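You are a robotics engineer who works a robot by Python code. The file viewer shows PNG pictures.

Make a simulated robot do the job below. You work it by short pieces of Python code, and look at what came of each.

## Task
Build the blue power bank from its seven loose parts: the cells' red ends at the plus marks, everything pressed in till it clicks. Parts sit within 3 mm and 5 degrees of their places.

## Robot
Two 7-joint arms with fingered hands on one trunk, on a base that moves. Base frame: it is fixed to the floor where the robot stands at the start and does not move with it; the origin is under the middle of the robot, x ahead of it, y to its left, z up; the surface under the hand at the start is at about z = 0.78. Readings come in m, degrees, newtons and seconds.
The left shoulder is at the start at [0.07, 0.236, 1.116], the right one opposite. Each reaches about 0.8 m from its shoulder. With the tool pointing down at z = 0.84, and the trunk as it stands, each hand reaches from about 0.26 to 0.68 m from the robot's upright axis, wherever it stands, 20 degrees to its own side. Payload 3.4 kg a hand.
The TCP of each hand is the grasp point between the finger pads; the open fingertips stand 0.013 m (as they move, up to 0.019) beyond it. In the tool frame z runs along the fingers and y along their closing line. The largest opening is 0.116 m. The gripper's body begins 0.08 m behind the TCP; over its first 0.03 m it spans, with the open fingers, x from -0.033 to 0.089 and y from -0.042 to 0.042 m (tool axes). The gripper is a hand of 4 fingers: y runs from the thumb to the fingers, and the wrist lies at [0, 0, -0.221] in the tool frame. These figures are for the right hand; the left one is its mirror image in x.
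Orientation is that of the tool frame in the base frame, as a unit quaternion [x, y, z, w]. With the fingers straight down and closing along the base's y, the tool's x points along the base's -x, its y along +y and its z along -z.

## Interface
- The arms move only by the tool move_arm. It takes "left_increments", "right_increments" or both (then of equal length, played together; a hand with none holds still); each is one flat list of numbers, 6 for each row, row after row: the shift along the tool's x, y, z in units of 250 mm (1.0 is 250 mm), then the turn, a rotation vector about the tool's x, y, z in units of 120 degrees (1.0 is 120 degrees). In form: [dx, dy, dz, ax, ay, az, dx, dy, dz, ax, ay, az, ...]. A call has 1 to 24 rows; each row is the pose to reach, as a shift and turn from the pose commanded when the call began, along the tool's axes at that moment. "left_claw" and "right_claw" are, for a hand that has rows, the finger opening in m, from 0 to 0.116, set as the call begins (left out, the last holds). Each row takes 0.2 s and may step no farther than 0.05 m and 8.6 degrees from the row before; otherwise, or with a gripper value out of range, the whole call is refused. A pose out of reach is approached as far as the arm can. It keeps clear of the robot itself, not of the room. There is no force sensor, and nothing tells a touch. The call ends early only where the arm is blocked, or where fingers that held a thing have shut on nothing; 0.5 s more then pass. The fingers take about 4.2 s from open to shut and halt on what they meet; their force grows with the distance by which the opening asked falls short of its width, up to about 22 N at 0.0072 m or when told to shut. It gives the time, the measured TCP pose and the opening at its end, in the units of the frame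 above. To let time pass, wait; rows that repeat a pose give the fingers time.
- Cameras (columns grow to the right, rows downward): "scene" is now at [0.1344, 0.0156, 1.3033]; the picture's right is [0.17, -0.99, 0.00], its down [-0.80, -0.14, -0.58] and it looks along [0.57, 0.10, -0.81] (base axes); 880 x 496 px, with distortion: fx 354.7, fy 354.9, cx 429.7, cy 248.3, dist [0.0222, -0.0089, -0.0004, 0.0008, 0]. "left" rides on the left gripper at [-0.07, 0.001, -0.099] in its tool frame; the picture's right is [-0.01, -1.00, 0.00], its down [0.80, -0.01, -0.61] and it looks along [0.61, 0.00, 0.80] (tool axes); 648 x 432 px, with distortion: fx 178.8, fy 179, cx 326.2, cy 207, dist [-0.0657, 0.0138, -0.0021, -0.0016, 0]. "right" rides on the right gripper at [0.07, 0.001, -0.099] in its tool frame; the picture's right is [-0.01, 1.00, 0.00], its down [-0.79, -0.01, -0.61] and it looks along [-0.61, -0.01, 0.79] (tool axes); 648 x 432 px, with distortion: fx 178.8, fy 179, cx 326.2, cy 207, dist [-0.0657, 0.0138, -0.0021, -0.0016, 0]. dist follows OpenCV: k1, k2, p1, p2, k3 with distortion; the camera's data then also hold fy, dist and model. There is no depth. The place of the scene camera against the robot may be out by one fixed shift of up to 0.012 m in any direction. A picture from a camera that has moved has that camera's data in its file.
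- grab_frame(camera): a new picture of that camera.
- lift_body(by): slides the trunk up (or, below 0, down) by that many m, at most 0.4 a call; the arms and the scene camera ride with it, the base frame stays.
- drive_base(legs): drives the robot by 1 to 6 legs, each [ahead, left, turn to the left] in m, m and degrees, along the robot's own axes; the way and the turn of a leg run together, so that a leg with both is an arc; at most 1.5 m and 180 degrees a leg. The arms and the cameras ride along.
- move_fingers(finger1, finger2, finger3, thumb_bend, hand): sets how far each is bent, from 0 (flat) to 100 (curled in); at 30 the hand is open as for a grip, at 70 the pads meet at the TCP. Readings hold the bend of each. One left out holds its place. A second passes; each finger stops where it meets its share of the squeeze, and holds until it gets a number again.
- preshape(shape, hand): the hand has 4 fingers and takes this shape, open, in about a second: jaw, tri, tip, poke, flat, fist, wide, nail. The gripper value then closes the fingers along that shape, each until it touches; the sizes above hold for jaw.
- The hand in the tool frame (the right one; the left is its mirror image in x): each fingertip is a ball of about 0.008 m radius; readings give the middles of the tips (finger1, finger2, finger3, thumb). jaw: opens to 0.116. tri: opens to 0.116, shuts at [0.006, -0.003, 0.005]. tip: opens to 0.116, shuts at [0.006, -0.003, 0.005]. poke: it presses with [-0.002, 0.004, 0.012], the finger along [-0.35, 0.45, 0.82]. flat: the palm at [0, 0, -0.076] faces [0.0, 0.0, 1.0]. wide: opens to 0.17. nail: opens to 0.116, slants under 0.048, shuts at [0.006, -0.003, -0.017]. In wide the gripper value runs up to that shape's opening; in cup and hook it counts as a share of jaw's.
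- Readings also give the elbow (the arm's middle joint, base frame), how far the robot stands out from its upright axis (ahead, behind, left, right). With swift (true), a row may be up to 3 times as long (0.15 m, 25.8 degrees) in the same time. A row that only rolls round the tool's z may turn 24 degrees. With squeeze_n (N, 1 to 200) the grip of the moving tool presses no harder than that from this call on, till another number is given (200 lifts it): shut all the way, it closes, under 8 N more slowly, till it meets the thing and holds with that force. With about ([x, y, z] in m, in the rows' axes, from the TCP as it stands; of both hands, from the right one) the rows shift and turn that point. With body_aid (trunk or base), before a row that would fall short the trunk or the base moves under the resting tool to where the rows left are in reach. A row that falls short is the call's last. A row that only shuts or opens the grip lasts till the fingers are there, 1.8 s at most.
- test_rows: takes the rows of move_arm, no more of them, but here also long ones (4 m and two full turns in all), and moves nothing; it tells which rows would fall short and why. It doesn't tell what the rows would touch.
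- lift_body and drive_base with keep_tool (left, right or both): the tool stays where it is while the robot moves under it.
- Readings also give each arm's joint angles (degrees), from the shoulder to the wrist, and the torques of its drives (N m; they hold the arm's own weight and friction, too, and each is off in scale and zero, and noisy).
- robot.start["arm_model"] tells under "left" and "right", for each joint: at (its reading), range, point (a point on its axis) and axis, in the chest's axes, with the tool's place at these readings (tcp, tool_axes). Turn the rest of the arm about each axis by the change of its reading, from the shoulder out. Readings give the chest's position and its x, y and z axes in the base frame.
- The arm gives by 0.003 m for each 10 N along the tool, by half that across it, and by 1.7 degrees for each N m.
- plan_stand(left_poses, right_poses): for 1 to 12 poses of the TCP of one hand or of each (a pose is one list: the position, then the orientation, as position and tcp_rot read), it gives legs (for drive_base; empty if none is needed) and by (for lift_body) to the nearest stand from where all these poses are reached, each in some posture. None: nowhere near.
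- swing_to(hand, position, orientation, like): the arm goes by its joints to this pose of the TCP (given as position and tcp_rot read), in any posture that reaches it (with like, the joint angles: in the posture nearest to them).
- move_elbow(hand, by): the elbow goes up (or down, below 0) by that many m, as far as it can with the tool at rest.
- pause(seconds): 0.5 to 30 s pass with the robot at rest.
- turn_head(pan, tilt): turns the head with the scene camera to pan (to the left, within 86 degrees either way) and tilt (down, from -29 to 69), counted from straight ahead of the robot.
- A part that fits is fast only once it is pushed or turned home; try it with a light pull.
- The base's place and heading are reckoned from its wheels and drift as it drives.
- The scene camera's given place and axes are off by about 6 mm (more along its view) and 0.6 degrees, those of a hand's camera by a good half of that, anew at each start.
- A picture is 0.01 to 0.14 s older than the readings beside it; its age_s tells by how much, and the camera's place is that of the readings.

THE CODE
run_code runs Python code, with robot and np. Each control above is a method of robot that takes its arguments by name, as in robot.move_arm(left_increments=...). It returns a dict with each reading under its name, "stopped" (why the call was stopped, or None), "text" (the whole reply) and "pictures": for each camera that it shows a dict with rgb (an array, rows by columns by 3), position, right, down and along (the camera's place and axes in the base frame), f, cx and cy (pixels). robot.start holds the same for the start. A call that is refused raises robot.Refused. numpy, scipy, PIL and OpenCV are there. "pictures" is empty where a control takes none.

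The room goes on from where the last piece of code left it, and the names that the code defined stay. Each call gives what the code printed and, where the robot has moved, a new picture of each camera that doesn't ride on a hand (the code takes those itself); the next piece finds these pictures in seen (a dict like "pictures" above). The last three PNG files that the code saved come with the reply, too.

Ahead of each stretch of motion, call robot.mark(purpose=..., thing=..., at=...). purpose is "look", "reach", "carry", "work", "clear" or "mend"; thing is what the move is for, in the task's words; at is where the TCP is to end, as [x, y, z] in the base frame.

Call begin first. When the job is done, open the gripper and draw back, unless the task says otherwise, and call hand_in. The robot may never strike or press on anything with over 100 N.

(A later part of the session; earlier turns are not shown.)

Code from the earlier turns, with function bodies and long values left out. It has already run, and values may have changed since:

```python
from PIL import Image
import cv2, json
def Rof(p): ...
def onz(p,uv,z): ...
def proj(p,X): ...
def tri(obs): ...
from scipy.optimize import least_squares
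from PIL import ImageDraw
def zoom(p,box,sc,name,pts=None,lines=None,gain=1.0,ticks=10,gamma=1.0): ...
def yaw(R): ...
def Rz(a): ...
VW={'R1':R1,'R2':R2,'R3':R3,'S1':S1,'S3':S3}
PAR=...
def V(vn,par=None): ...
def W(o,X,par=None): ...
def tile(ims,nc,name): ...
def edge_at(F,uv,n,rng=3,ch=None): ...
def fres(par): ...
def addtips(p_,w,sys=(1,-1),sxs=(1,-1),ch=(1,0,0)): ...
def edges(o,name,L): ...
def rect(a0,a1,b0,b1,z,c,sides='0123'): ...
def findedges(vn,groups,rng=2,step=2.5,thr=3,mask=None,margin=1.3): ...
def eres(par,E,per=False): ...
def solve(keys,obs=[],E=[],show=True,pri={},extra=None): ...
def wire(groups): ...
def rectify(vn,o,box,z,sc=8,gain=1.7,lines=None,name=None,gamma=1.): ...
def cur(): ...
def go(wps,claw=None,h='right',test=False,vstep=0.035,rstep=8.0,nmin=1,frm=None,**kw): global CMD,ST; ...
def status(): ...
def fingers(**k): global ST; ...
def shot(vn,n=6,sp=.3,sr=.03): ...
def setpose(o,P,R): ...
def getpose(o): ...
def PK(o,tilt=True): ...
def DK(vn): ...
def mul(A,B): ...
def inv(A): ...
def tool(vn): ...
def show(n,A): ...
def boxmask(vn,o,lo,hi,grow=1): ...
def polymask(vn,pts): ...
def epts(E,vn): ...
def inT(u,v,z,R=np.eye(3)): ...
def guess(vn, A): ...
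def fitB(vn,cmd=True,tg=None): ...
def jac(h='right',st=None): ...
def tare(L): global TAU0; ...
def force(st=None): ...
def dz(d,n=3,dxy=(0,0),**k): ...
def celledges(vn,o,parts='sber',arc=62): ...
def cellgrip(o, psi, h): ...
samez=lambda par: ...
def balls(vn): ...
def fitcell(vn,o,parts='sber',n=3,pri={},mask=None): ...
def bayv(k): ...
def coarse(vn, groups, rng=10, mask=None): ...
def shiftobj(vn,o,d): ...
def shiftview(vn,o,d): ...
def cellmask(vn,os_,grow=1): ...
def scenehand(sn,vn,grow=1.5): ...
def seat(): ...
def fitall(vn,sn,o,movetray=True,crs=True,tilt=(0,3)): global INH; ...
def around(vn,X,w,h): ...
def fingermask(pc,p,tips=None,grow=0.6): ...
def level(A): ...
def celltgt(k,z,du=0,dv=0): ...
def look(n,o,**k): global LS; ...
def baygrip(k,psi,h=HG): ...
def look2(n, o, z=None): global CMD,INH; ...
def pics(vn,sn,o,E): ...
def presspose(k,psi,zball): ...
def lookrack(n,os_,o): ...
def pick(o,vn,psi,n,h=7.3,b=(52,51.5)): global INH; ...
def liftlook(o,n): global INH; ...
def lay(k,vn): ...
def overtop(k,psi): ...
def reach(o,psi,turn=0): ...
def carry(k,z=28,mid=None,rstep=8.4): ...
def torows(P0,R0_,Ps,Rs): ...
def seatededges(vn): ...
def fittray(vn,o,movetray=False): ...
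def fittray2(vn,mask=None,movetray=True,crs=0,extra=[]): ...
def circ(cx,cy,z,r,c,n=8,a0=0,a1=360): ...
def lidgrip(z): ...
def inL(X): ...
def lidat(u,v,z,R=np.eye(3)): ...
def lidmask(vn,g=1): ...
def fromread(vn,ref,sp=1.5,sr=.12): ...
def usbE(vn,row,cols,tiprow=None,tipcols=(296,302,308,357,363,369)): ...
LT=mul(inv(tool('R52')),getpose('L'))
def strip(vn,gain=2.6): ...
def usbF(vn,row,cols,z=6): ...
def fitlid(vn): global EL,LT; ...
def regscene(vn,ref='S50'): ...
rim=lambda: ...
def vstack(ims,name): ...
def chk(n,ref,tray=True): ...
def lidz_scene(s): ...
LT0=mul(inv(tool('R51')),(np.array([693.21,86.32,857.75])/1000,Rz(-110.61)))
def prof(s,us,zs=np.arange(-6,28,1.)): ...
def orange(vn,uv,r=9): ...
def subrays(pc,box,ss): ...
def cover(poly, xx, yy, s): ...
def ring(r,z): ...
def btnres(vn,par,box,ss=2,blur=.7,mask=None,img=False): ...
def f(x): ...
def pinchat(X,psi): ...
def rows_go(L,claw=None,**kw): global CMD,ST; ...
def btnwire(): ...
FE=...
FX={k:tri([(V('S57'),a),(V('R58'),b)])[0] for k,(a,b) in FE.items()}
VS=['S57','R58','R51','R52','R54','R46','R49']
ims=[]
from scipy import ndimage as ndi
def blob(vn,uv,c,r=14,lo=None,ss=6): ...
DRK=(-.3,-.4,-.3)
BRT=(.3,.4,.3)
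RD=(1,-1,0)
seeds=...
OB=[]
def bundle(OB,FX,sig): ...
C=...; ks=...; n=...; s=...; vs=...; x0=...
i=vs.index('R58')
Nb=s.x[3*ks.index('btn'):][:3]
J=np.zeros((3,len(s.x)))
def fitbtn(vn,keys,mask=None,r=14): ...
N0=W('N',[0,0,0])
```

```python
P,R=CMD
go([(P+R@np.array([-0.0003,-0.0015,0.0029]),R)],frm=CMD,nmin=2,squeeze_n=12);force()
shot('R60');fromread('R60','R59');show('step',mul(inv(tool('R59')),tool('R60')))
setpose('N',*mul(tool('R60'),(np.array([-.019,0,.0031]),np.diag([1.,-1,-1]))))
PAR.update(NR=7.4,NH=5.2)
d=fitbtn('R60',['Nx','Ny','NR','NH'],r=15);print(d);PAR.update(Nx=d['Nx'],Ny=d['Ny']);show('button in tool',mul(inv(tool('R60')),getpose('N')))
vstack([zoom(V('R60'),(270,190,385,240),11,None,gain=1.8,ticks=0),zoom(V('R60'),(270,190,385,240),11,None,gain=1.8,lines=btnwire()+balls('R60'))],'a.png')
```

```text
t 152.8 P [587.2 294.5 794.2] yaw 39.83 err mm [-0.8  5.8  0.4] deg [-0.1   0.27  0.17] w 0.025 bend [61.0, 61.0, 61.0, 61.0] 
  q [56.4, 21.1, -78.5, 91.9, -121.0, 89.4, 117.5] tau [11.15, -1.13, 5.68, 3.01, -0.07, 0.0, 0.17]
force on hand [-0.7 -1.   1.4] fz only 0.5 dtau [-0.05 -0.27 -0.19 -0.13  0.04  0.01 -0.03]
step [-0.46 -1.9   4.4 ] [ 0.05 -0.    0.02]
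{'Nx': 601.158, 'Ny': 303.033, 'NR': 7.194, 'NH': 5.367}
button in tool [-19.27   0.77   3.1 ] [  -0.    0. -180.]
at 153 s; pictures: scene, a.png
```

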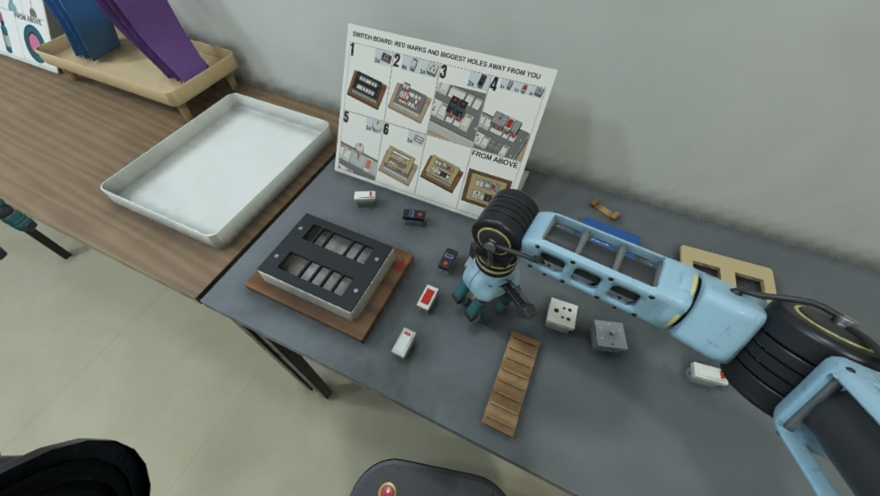

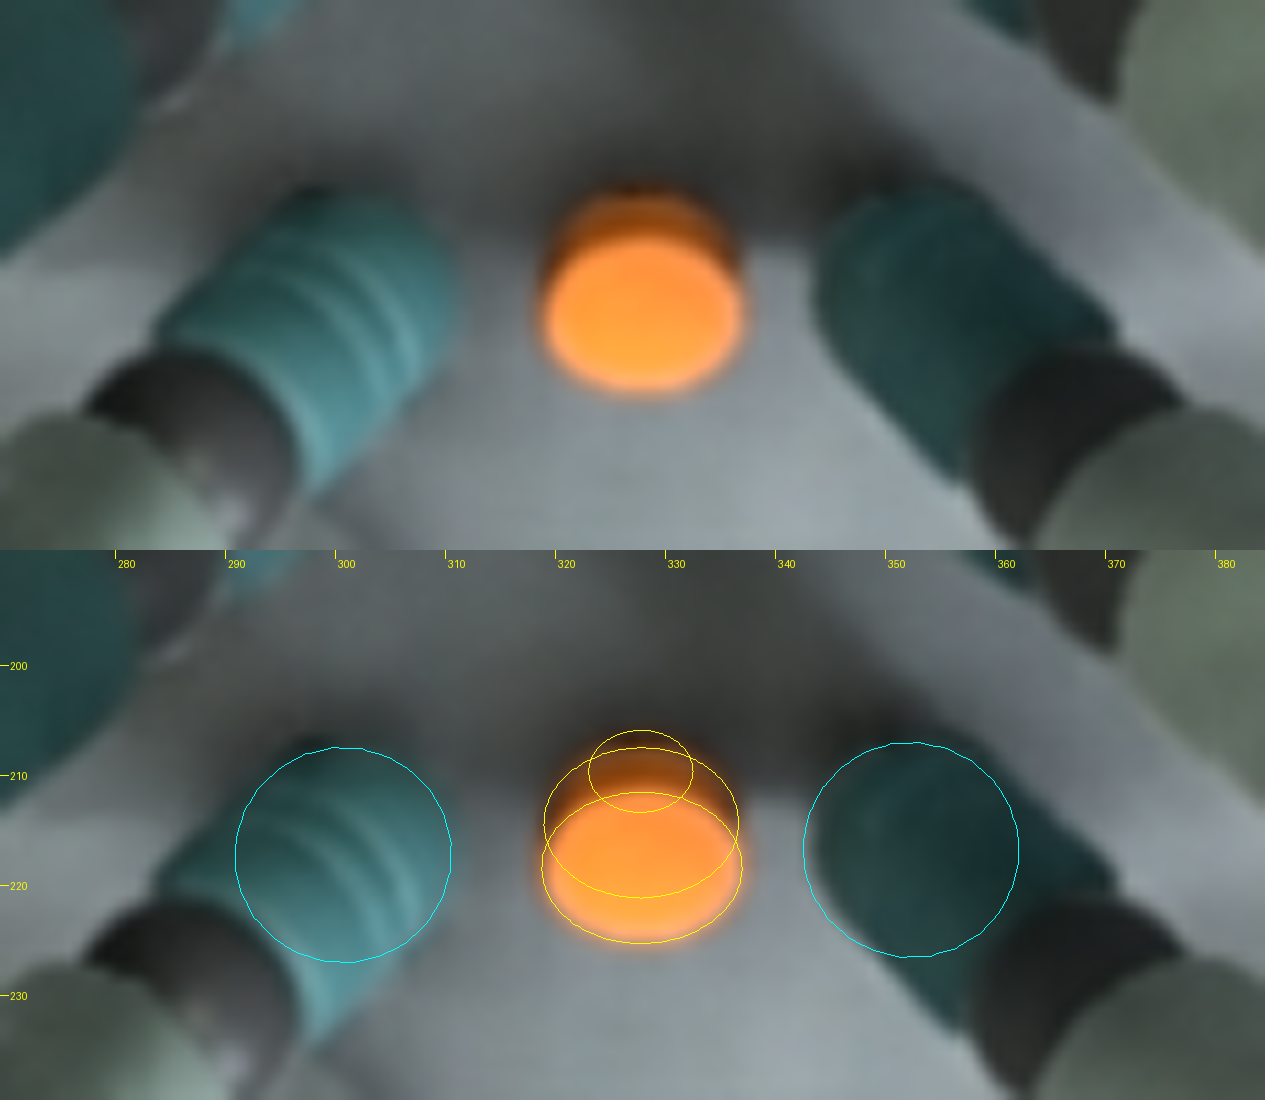

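```python
P,R=CMD
go([(P+R@np.array([-0.0003,0.0005,0.001]),R)],frm=CMD,nmin=1);force()
shot('R61');fromread('R61','R60');show('step',mul(inv(tool('R60')),tool('R61')))
fingers(finger2=71,finger3=71)
shot('R62');fromread('R62','R61')
for v in['R61','R62']:
    setpose('N',*mul(tool(v),(np.array([-.019,0,.002]),np.diag([1.,-1,-1]))))
    d=fitbtn(v,['Nx','Ny','NR','NH'],r=15);print(d);PAR.update(Nx=d['Nx'],Ny=d['Ny']);show('button in tool',mul(inv(tool(v)),getpose('N')))
vstack([zoom(V('R61'),(270,190,385,240),11,None,gain=1.8,ticks=0),zoom(V('R62'),(270,190,385,240),11,None,gain=1.8)],'a.png')
s=VW['R62']['st'];print(s['time_s'],s['right_width'],s['right_bend'],s['right_fingertips'])
```

```text
t 153.2 P [587.1 295.1 793.9] yaw 39.84 err mm [-0.8  5.8  1.1] deg [-0.09  0.22  0.16] w 0.025 bend [61.0, 61.0, 61.0, 61.0] 
  q [56.4, 21.0, -78.5, 91.8, -121.0, 89.3, 117.6] tau [10.21, -2.06, 4.94, 2.52, -0.11, -0.21, 0.19]
force on hand [-3.2 -4.7  7.1] fz only 2.9 dtau [-0.99 -1.2  -0.93 -0.62  0.   -0.2  -0.01]
step [-0.26  0.49  0.33] [-0.01 -0.06  0.01]
t 154.1 None fingers 0.0268 [61.0, 62.0, 62.0, 61.0] [[0.0187, 0.021, 0.0045], [-0.0197, 0.0184, 0.006], [-0.0192, -0.0191, 0.0057], [0.0196, -0.0209, 0.0056]]
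{'Nx': 600.509, 'Ny': 302.66, 'NR': 7.107, 'NH': 5.443}
button in tool [-18.27   0.41   2.  ] [ -0.   0. 180.]
{'Nx': 600.401, 'Ny': 302.442, 'NR': 7.082, 'NH': 5.26}
button in tool [-17.12  -0.1    2.  ] [  -0.   -0. -180.]
154.1 0.0268 [61.0, 62.0, 62.0, 61.0] [[0.0187, 0.021, 0.0045], [-0.0197, 0.0184, 0.006], [-0.0192, -0.0191, 0.0057], [0.0196, -0.0209, 0.0056]]
at 154 s; pictures: scene, a.png
```

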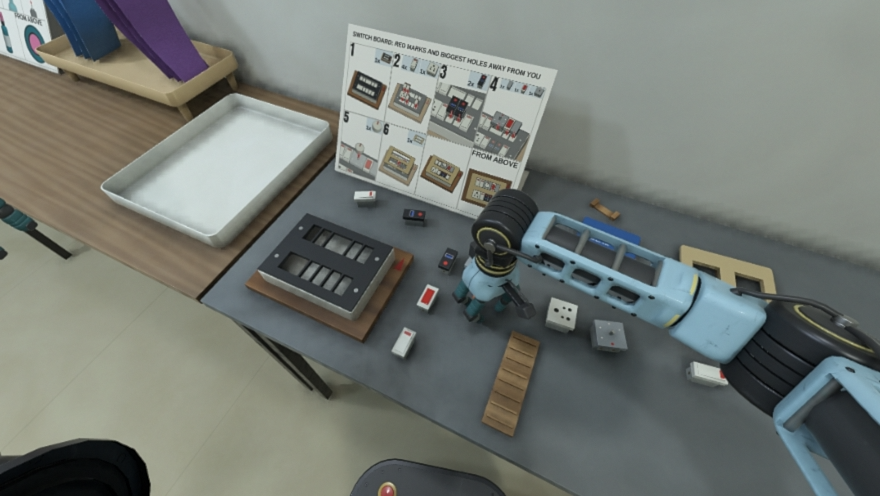

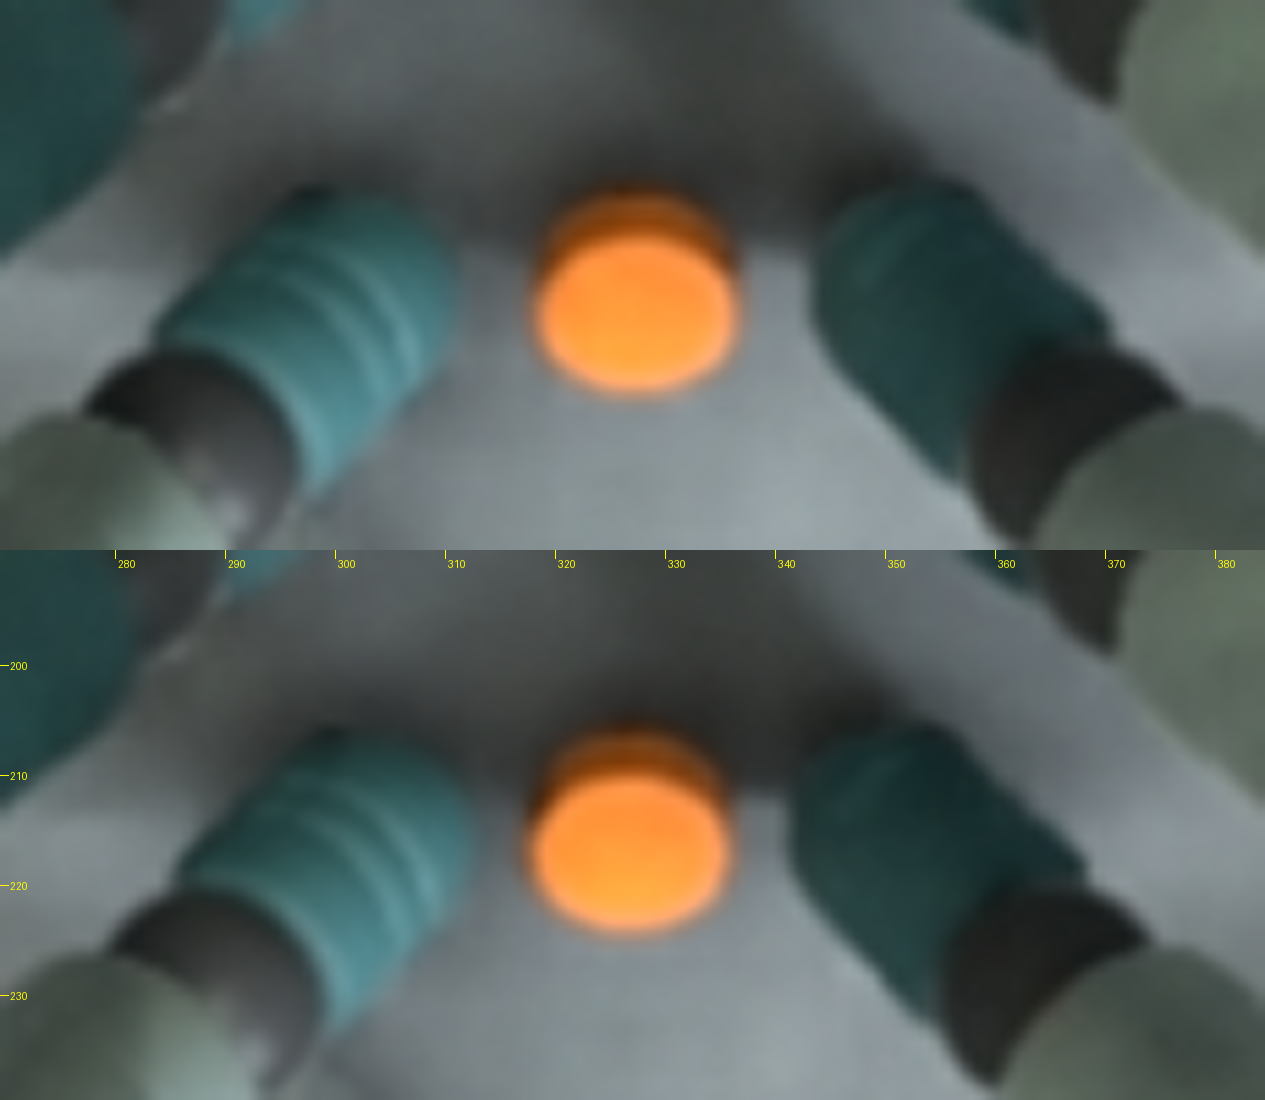

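```python
P,R=CMD
tgt=P+R@np.array([0.0008,0.0,-0.0035])
robot.mark(purpose='mend',thing='orange button of the power bank',at=tgt.tolist())
go([(tgt,R)],frm=CMD,nmin=2,claw=0.024);force()
shot('R63');fromread('R63','R60');show('step',mul(inv(tool('R60')),tool('R63')))
def btn_in_tool(v,z,keys=['Nx','Ny','NR','NH'],mask=None):
    setpose('N',*mul(tool(v),(np.array([-.019,0,z/1000]),np.diag([1.,-1,-1]))))
    d=fitbtn(v,keys,r=15,mask=mask);print(d);PAR.update({k:x for k,x in d.items() if k not in('NR','NH','NL')});show('button in tool',mul(inv(tool(v)),getpose('N')))
btn_in_tool('R63',3.9)
vstack([zoom(V('R63'),(270,190,385,240),11,None,gain=1.8,ticks=0),zoom(V('R63'),(270,190,385,240),11,None,gain=1.8,lines=btnwire()+balls('R63'))],'a.png')
s=VW['R63']['st'];print(s['time_s'],s['right_width'],s['right_bend'],s['right_fingertips'])
def track(a,b,boxes,zs):
    g=lambda v:cv2.cvtColor(VW[v]['F'].astype(np.float32),cv2.COLOR_RGB2GRAY);A,B=g(a),g(b);X=[];U=[]
    for (x0,y0,x1,y1),z in zip(boxes,zs):
        c=np.array([(x0+x1-1)/2,(y0+y1-1)/2]);Xw=onz(V(a),c,z);d=proj(V(b),Xw)[0]-c;M=np.float32([[1,0,x0+d[0]],[0,1,y0+d[1]]])
        try: cc,M=cv2.findTransformECC(A[y0:y1,x0:x1],B,M,cv2.MOTION_TRANSLATION,(3,50,1e-5),None,1)
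        except Exception: continue
        if cc>.95: X.append(Xw);U.append(c+M[:,2]-[x0,y0])
    X=np.array(X);U=np.array(U);x0=np.array([PAR[k] for k in DK(b)])
    def f(x):
        PAR.update(zip(DK(b),x));return np.r_[(proj(V(b),X)-U).ravel()/.12,(x-x0)/np.array([2,2,2,.08,.08,.08])]
    s=least_squares(f,x0);f(s.x);print(len(X),'rms',np.sqrt((s.fun**2).mean()).round(2),end=' ');show(a+'->'+b,mul(inv(tool(a)),tool(b)))
zoom(V('R63'),(0,0,648,432),2,'b.png',gain=1.4,ticks=50)
```

```text
t 155.0 P [587.1 293.9 796.4] yaw 39.85 err mm [-0.3  5.1  0.1] deg [-0.16  0.12  0.15] w 0.0237 bend [62.0, 62.0, 62.0, 62.0] 
  q [56.5, 21.2, -78.4, 92.3, -120.9, 89.6, 117.8] tau [12.01, -1.15, 5.94, 3.25, 0.04, 0.14, 0.19]
force on hand [-0.3 -0.2 -0.7] fz only -0.9 dtau [ 0.81 -0.29  0.07  0.11  0.15  0.15 -0.01]
step [ 0.55 -0.38 -2.18] [-0.02 -0.15 -0.06]
{'Nx': 601.622, 'Ny': 301.556, 'NR': 7.153, 'NH': 5.081}
button in tool [-19.22  -0.29   3.9 ] [   0.   -0. -180.]
155.0 0.0237 [62.0, 62.0, 62.0, 62.0] [[0.019, 0.0205, 0.0051], [-0.0185, 0.0197, 0.0037], [-0.019, -0.0196, 0.0052], [0.0191, -0.0196, 0.0056]]
at 155 s; pictures: scene, a.png, b.png
```

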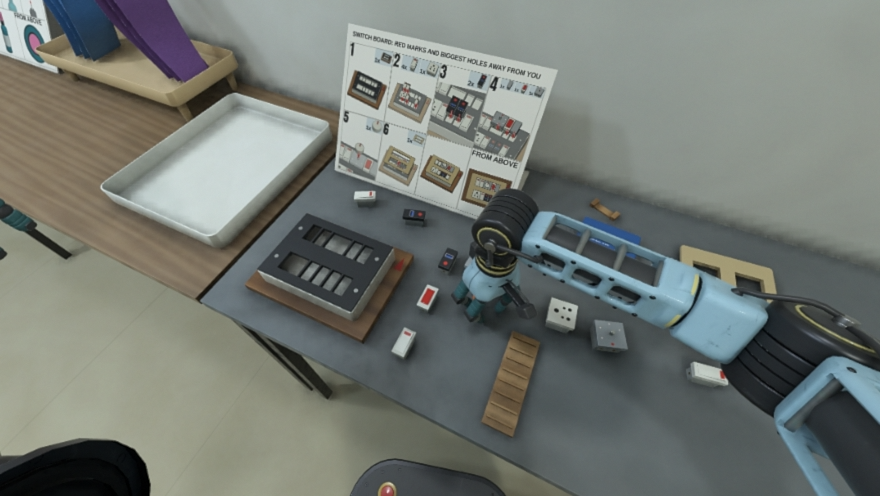

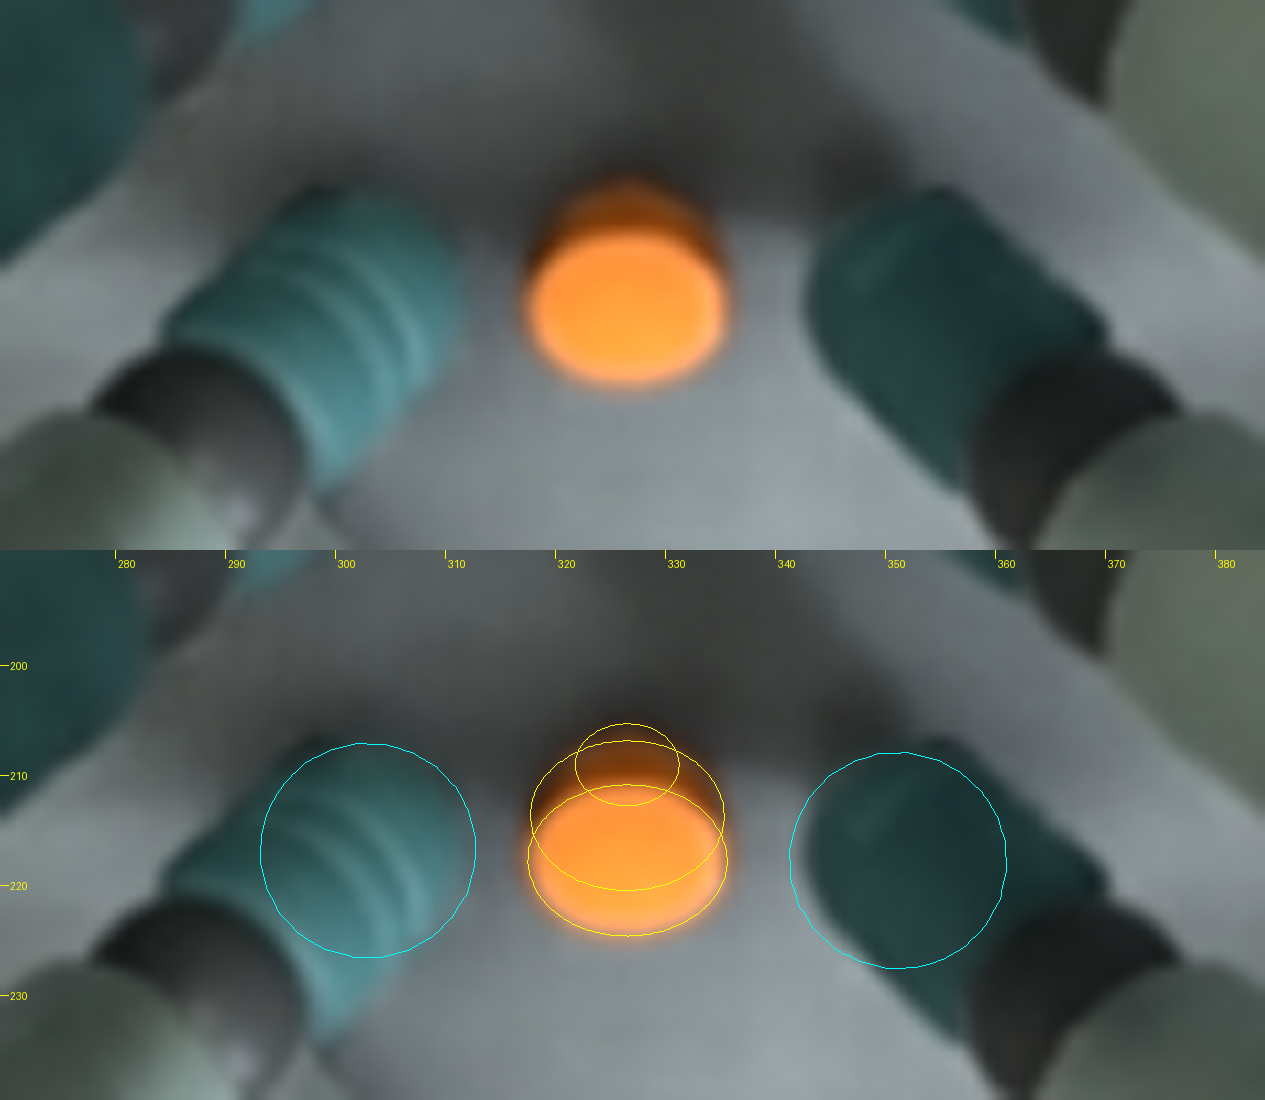

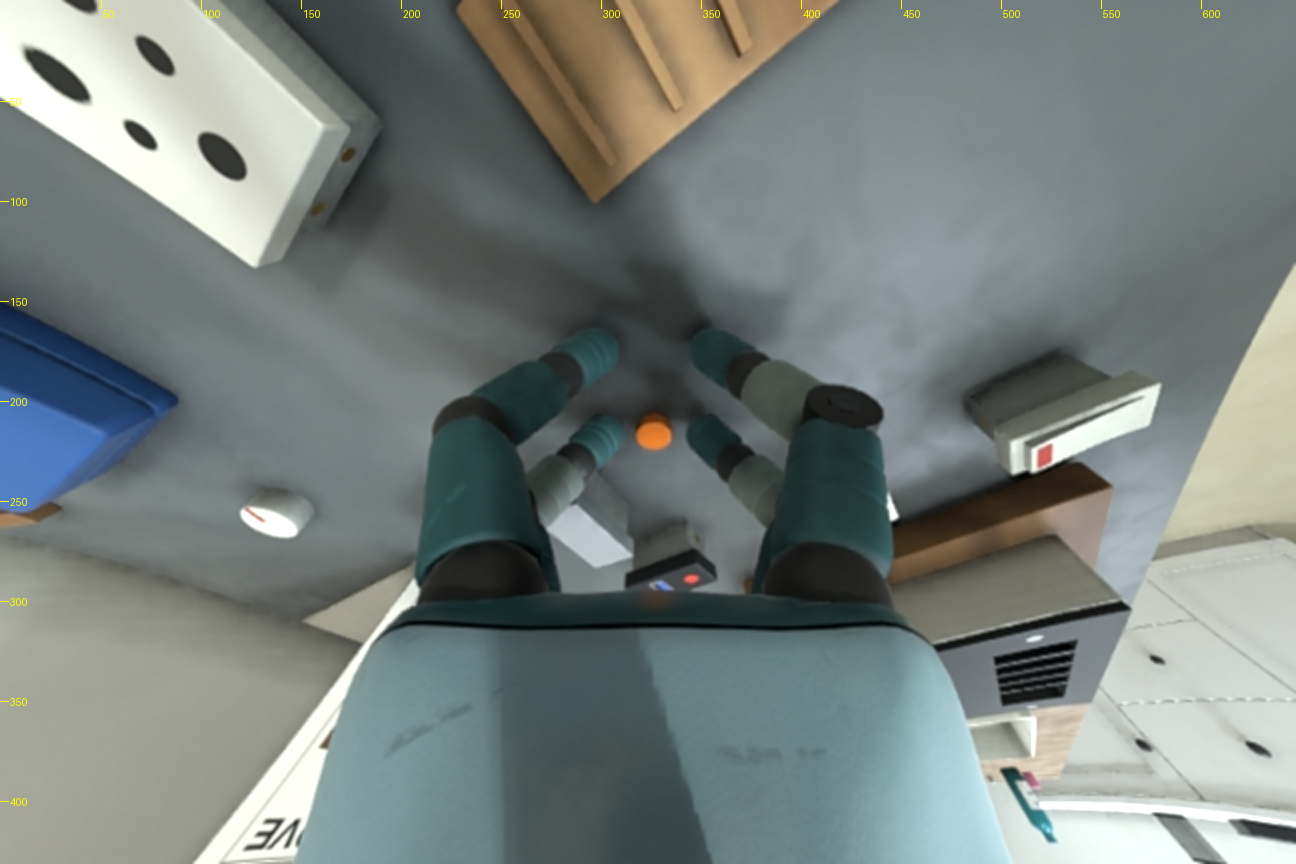

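```python
BXS=[(95,60,128,95),(285,85,312,106),(512,218,532,238),(115,240,160,272),(336,282,356,294),(62,14,92,42),(330,42,350,62),(560,180,586,205)];ZS=[.809,.787,.8126,.792,.809,.809,.787,.809]
for v in['R59','R61','R62','R63']: track('R60',v,BXS,ZS)
tile([zoom(V('R63'),(0,140,100,260),7,None,gain=2.2),zoom(V('R60'),(0,140,100,260),7,None,gain=2.2)],2,'a.png')
# unwrap the near face of the bank
def face(vn,vv=-48.6,u=(-50,75),z=(-10,32),sc=10,gain=2.6):
    pc=V(vn);uu,zz=np.meshgrid(np.arange(u[0],u[1],1/sc),np.arange(z[1],z[0],-1/sc))
    X=W('T',np.c_[uu.ravel(),np.full(uu.size,vv),zz.ravel()]);Xc=(X-pc['position'])@Rof(pc)
    x,y=Xc[:,0]/Xc[:,2],Xc[:,1]/Xc[:,2];k1,k2,p1,p2,_=pc['dist'];r2=x*x+y*y;g=1+k1*r2+k2*r2*r2
    a=(x*g+2*p1*x*y+p2*(r2+2*x*x))*pc['f']+pc['cx'];b=(y*g+p1*(r2+2*y*y)+2*p2*x*y)*pc['fy']+pc['cy']
    A=cv2.remap(pc['F'].astype(np.float32),a.reshape(uu.shape).astype(np.float32),b.reshape(uu.shape).astype(np.float32),cv2.INTER_CUBIC)
    im=Image.fromarray(np.clip(A*gain,0,255).astype(np.uint8));d=ImageDraw.Draw(im)
    for t in range(z[0],z[1],5): d.line([0,(z[1]-t)*sc,10,(z[1]-t)*sc],fill='yellow');d.text((12,(z[1]-t)*sc-5),str(t),fill='yellow')
    return im,A
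im,A=face('R63');im2,A2=face('R60');vstack([im,im2],'b.png')
for c in(200,400,600): print(c,' '.join('%d'%x for x in A[::5,c:c+100,2].mean(1)))
```

```text
8 rms 1.19 R60->R59 [ 0.31  2.45 -3.06] [-0.01  0.02  0.03]
8 rms 0.39 R60->R61 [-0.27  0.52  0.24] [-0.01 -0.03  0.02]
8 rms 0.88 R60->R62 [-0.56  1.05 -0.72] [-0.03 -0.24  0.01]
8 rms 0.71 R60->R63 [ 0.73  1.22 -1.66] [-0.01 -0.04  0.03]
200 67 74 81 88 95 101 108 115 121 127 134 135 134 133 132 132 131 131 130 131 131 125 114 101 89 81 78 76 76 75 75 75 75 75 75 74 74 74 74 74 73 73 73 73 72 71 70 69 67 65 60 53 50 57 69 78 75 68 64 63 62 61 60 59 58 57 56 55 53 49 46 47 54 61 63 63 64 66 68 70 72 73 74 75
400 0 0 0 0 0 0 0 0 0 0 0 0 0 0 0 0 0 0 0 0 0 0 0 0 0 0 0 0 0 0 0 2 5 9 13 16 20 23 27 30 34 37 41 44 47 50 52 54 56 58 56 50 46 51 64 74 72 65 62 62 61 60 59 58 57 56 55 54 52 49 45 45 52 58 60 60 61 63 64 66 67 68 69 70
600 0 0 0 0 0 0 0 0 0 0 0 0 0 0 0 0 0 0 0 0 0 0 0 0 0 0 0 0 0 0 0 0 0 0 0 0 0 0 0 0 0 0 0 0 0 0 0 0 0 0 0 0 0 0 0 0 0 0 0 0 0 0 0 0 0 0 0 0 0 0 0 0 2 5 8 10 13 17 20 23 27 30 34 37
at 155 s; pictures: a.png, b.png
```

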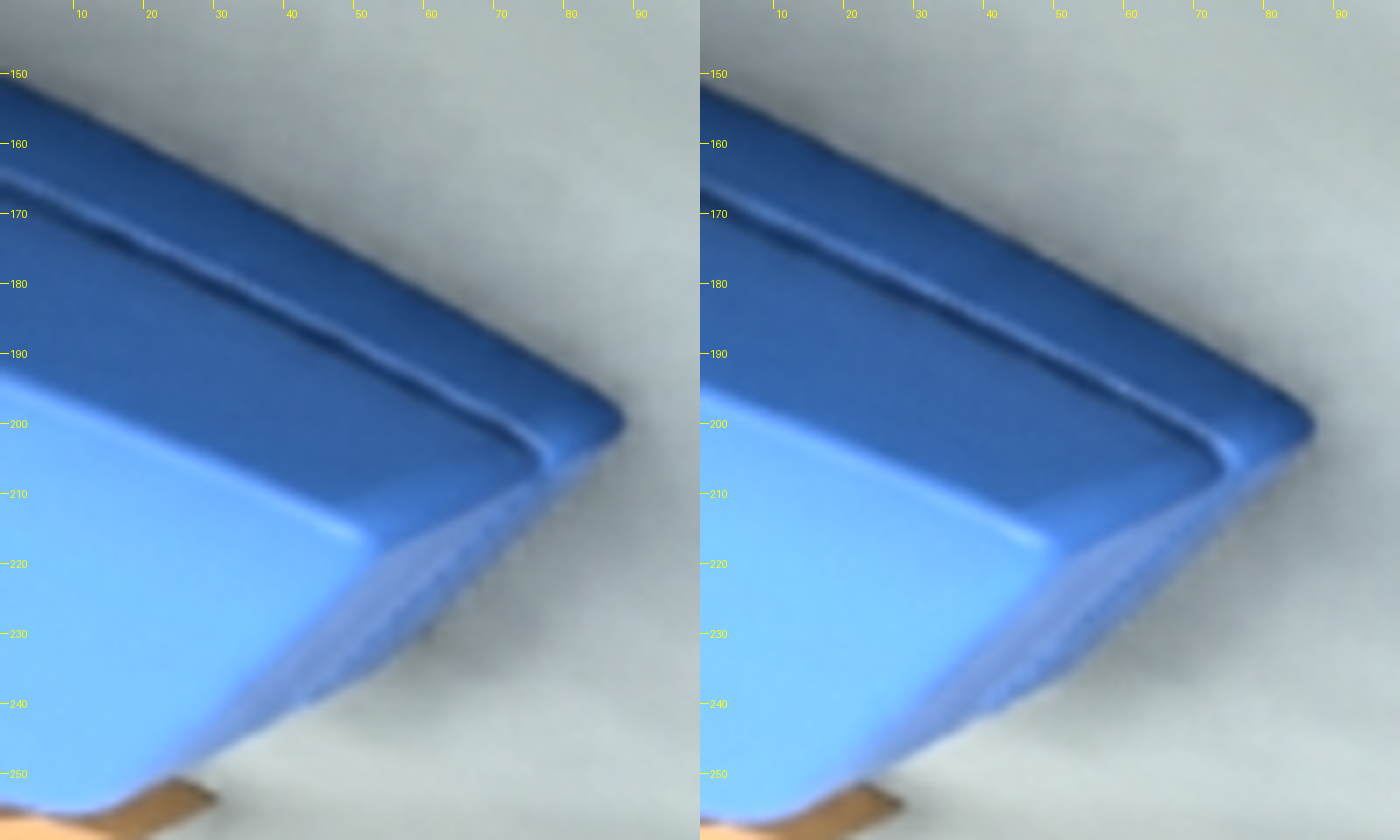

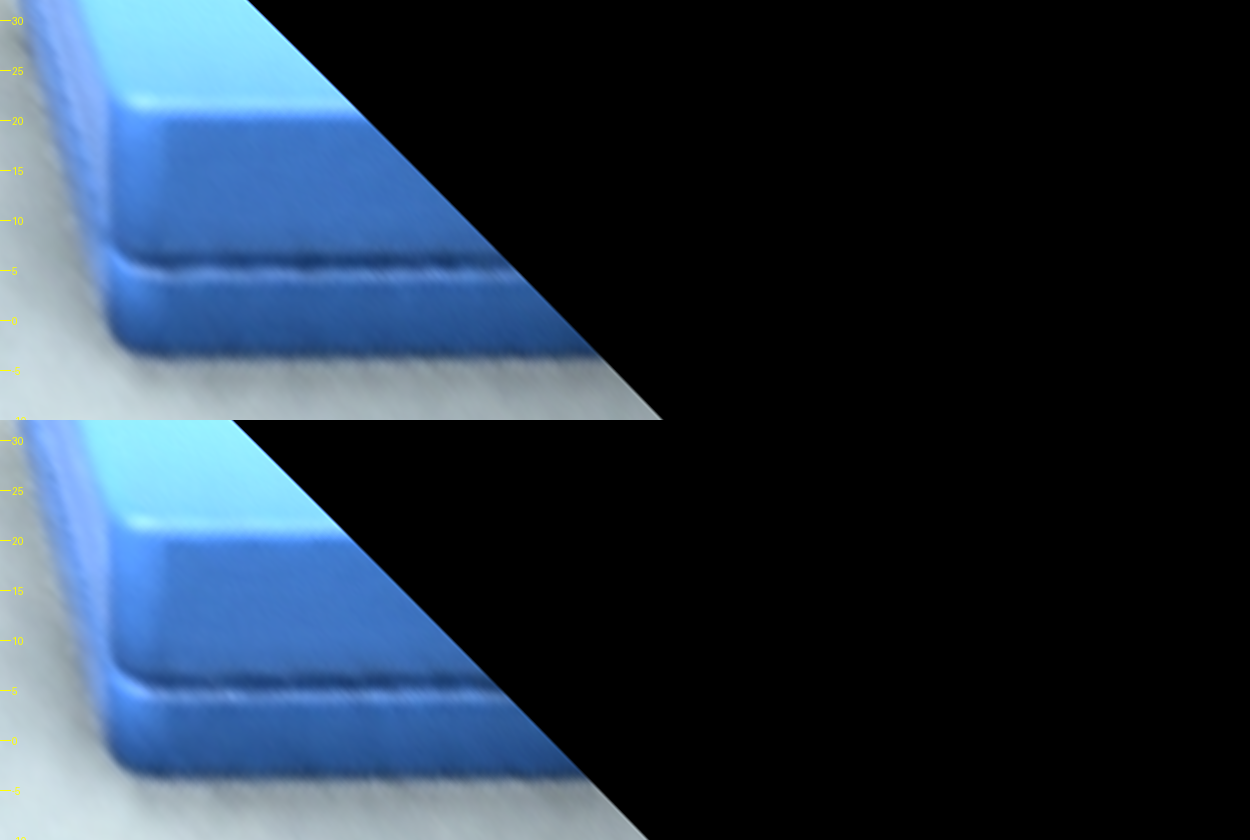

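```python
XL=np.array([0.431,-0.102,0.79]);ims=[]
for v in VW:
    if v[0]!='R': continue
    try:
        n_=int(''.join(c for c in v[1:] if c.isdigit()))
        if n_>45: continue
        pc=V(v);d=(XL-pc['position'])@Rof(pc)
        if d[2]<0.03 or np.hypot(*d[:2])/d[2]>2.7: continue
        u=proj(pc,XL)[0]
        if -30<u[0]<680 and -30<u[1]<460:
            el=np.degrees(np.arcsin((pc['position'][2]-.79)/np.linalg.norm(d)))
            print(v,u.round(),np.linalg.norm(d).round(2),round(el),end='; ')
            c=np.clip(u,[60,45],[588,387]);im=zoom(pc,(c[0]-60,c[1]-45,c[0]+60,c[1]+45),2,None,gain=1.8,ticks=0);ImageDraw.Draw(im).text((2,2),v,fill='yellow');ims.append(im)
    except Exception as e: print(v,e)
tile(ims[:30],6,'a.png')
```

```text
R19 [500. 284.] 0.44 19; R20 [489. 282.] 0.44 18; R21 [493. 285.] 0.44 17; R22 [495. 298.] 0.42 18; R23 [497. 299.] 0.42 18; R24 [503. 296.] 0.43 18; R25 [506. 298.] 0.43 17; R26 [508. 297.] 0.43 17; R27 [503. 295.] 0.43 18; R30 [475. 294.] 0.45 18; R31 [479. 298.] 0.45 19; R32 [474. 290.] 0.45 20; R41 [475. 294.] 0.47 18; R42 [478. 300.] 0.46 18; R43 [494. 261.] 0.45 24; R0 [336. 114.] 0.39 80; R44 [302.  92.] 0.15 82; R45 [329. 189.] 0.15 58;
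at 155 s; pictures: a.png
```

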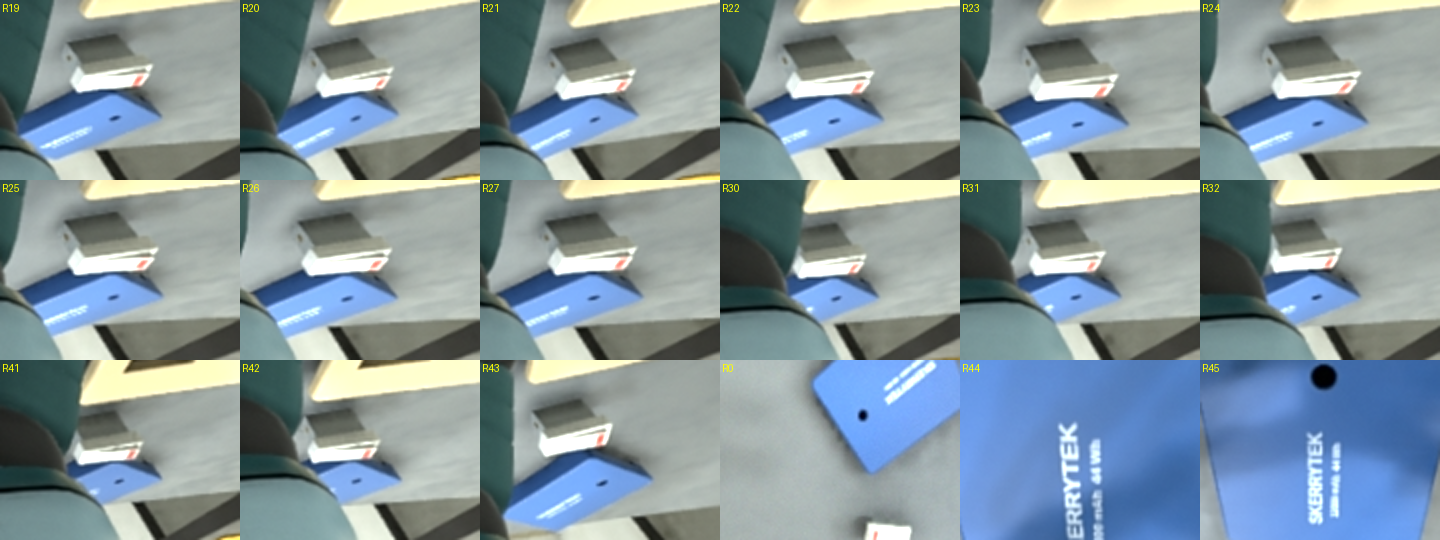

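```python
tile([zoom(V(v),b,7,None,gain=2.3,ticks=0) for v,b in[('R43',(435,245,535,300)),('R26',(447,285,547,340)),('R19',(440,270,540,325)),('R24',(443,285,543,340))]],2,'a.png')
XT=np.array([0.755,0.068,0.79]);ims=[]
for v in VW:
    if v[0]!='R': continue
    n_=int(''.join(c for c in v[1:] if c.isdigit()))
    if n_>51: continue
    pc=V(v);d=(XT-pc['position'])@Rof(pc)
    if d[2]<0.03 or np.hypot(*d[:2])/d[2]>2.7: continue
    u=proj(pc,XT)[0];el=np.degrees(np.arcsin((pc['position'][2]-.79)/np.linalg.norm(d)))
    if -30<u[0]<680 and -30<u[1]<460 and el<45:
        print(v,u.round(),np.linalg.norm(d).round(2),round(el),end='; ')
        c=np.clip(u,[80,60],[568,372]);im=zoom(pc,(c[0]-80,c[1]-60,c[0]+80,c[1]+60),2,None,gain=1.8,ticks=0);ImageDraw.Draw(im).text((2,2),v,fill='yellow');ims.append(im)
tile(ims[:20],4,'b.png')
tile([zoom(V('S50'),(690,410,770,496),8,None,gain=2.3),zoom(V('S51'),(560,235,645,295),8,None,gain=2.3)],2,'c.png')
```

```text
R10 [322. 237.] 0.18 44; R11 [322. 240.] 0.17 44; R12 [322. 241.] 0.17 43; R13 [321. 238.] 0.17 44; R39 [280. 299.] 0.36 24; R40 [278. 303.] 0.36 23; R0 [390. 232.] 0.57 41;
at 155 s; pictures: a.png, b.png, c.png
```

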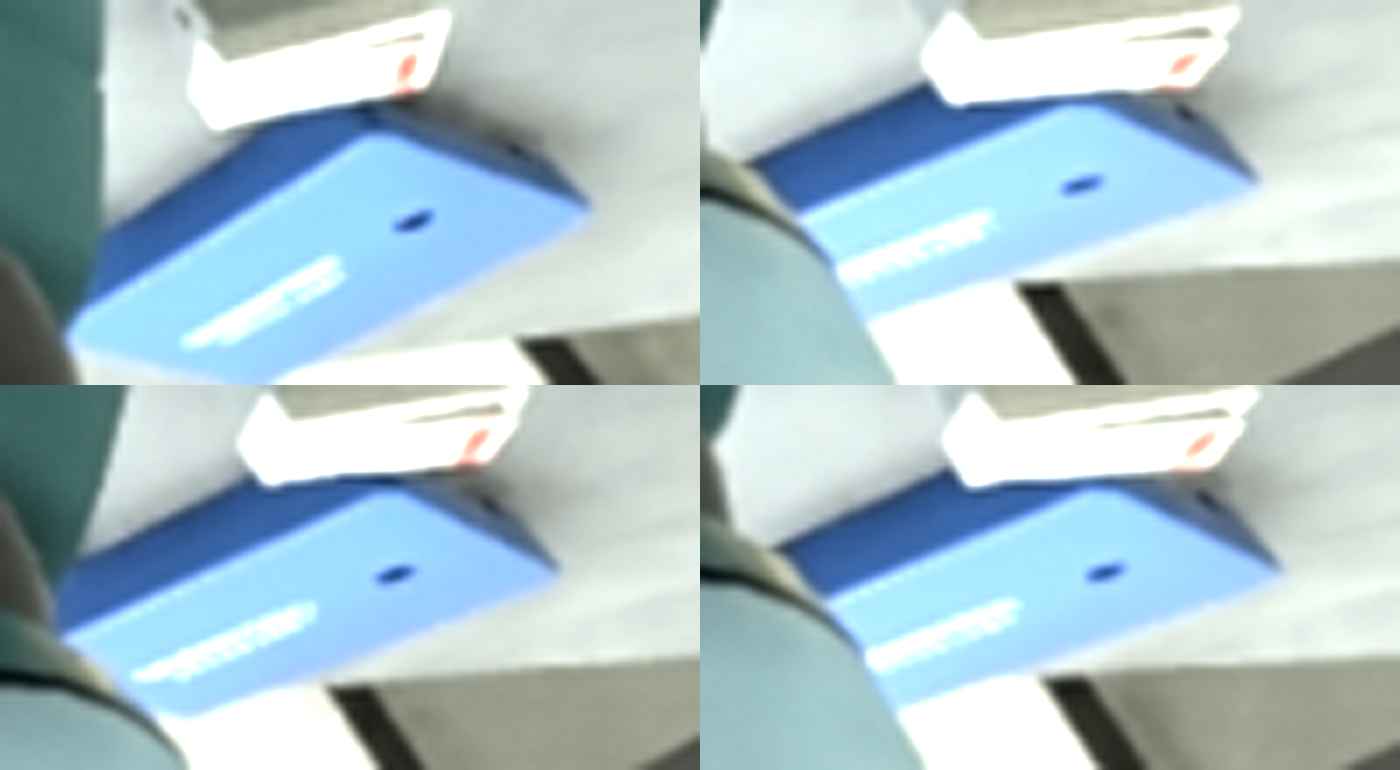

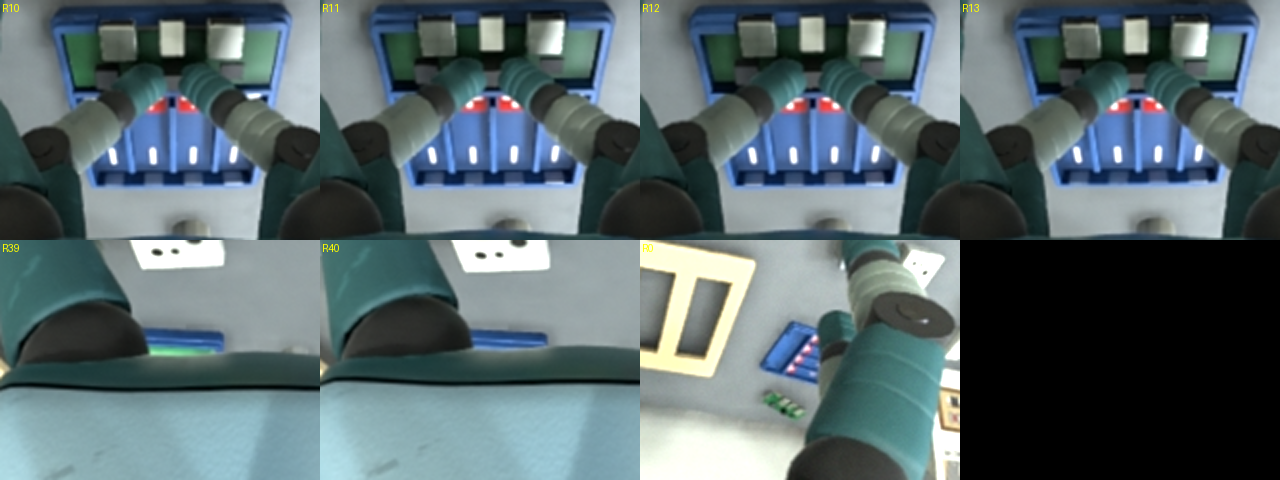

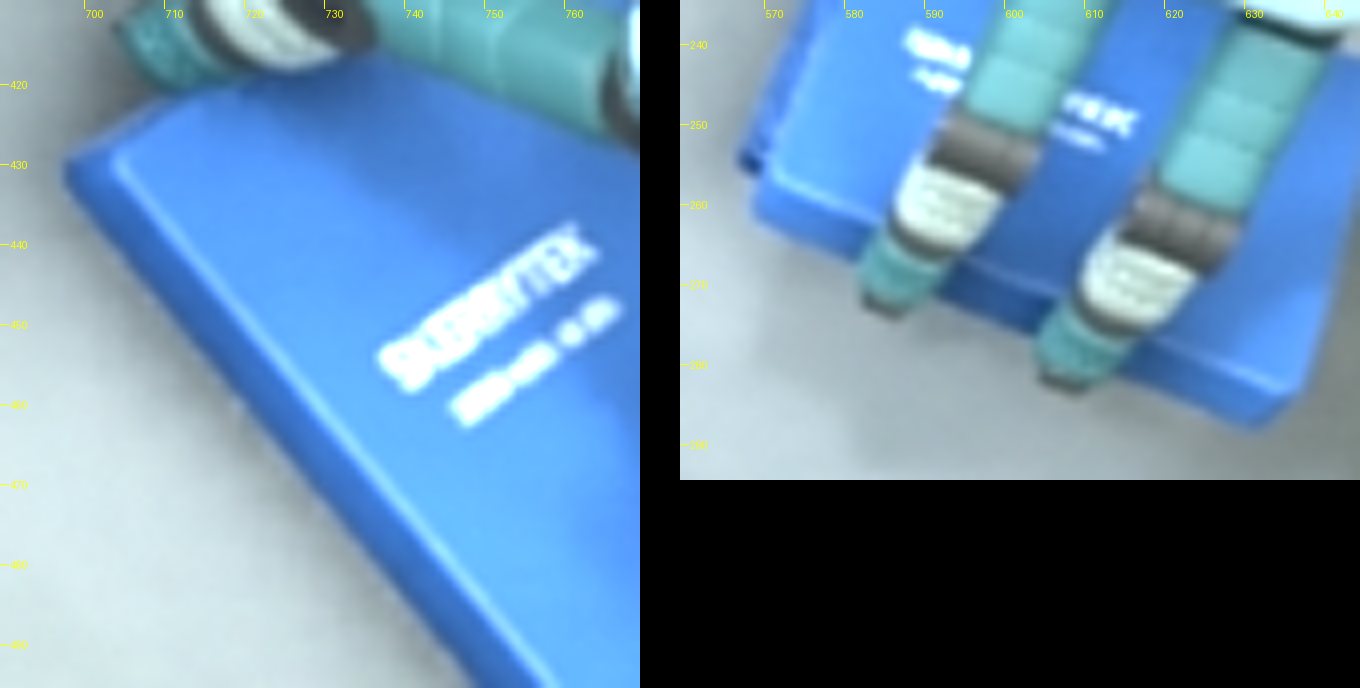

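```python
zoom(V('R55'),(0,0,648,432),2,'b.png',gain=1.4,ticks=50)
keepL=getpose('L');keepLT=LT
setpose('L',*mul(tool('R51'),LT0))
ims=[rectify('R51','L',(22,-9,41,9),0,sc=30,gain=2.2)]
F=VW['R51']['F'].astype(float)
for c in(327,328,329): print(c,'R',F[143:165,c,0].round().astype(int),'\n    B',F[143:165,c,2].round().astype(int))
# lid pose in R43 and its end face
setpose('L',np.array([.433,-.103,.801]),Rz(-54.3))
def mark_pts(v,b,sc): return zoom(V(v),b,sc,None,gain=2.3,lines=[W('L',[[55,48.6,0],[55,-48.6,0],[-55,-48.6,0],[-55,48.6,0],[55,48.6,0]])],pts=[W('L',[31.4,0,0])])
ims.append(zoom(V('R43'),(475,252,525,285),16,None,gain=2.6))
tile(ims,2,'a.png')
```

```text
327 R [44 44 46 47 44 46 48 48 49 50 49 50 50 50 49 48 41 30 31 40 42 41] 
    B [110 110 104  91  70  58  57  56  56  57  56  56  57  56  57  59  61  62  76  95 102 104]
328 R [43 44 46 47 45 47 49 49 49 50 51 51 51 51 50 49 44 33 29 39 42 42] 
    B [110 109 104  88  68  59  57  56  56  57  58  58  58  58  58  60  63  64  73  92 102 104]
329 R [44 45 48 47 46 48 49 50 50 50 50 51 51 51 50 50 44 33 30 39 43 42] 
    B [110 110 104  88  69  60  57  57  57  57  58  58  58  58  58  60  62  62  72  92 102 104]
at 155 s; pictures: b.png, a.png
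```

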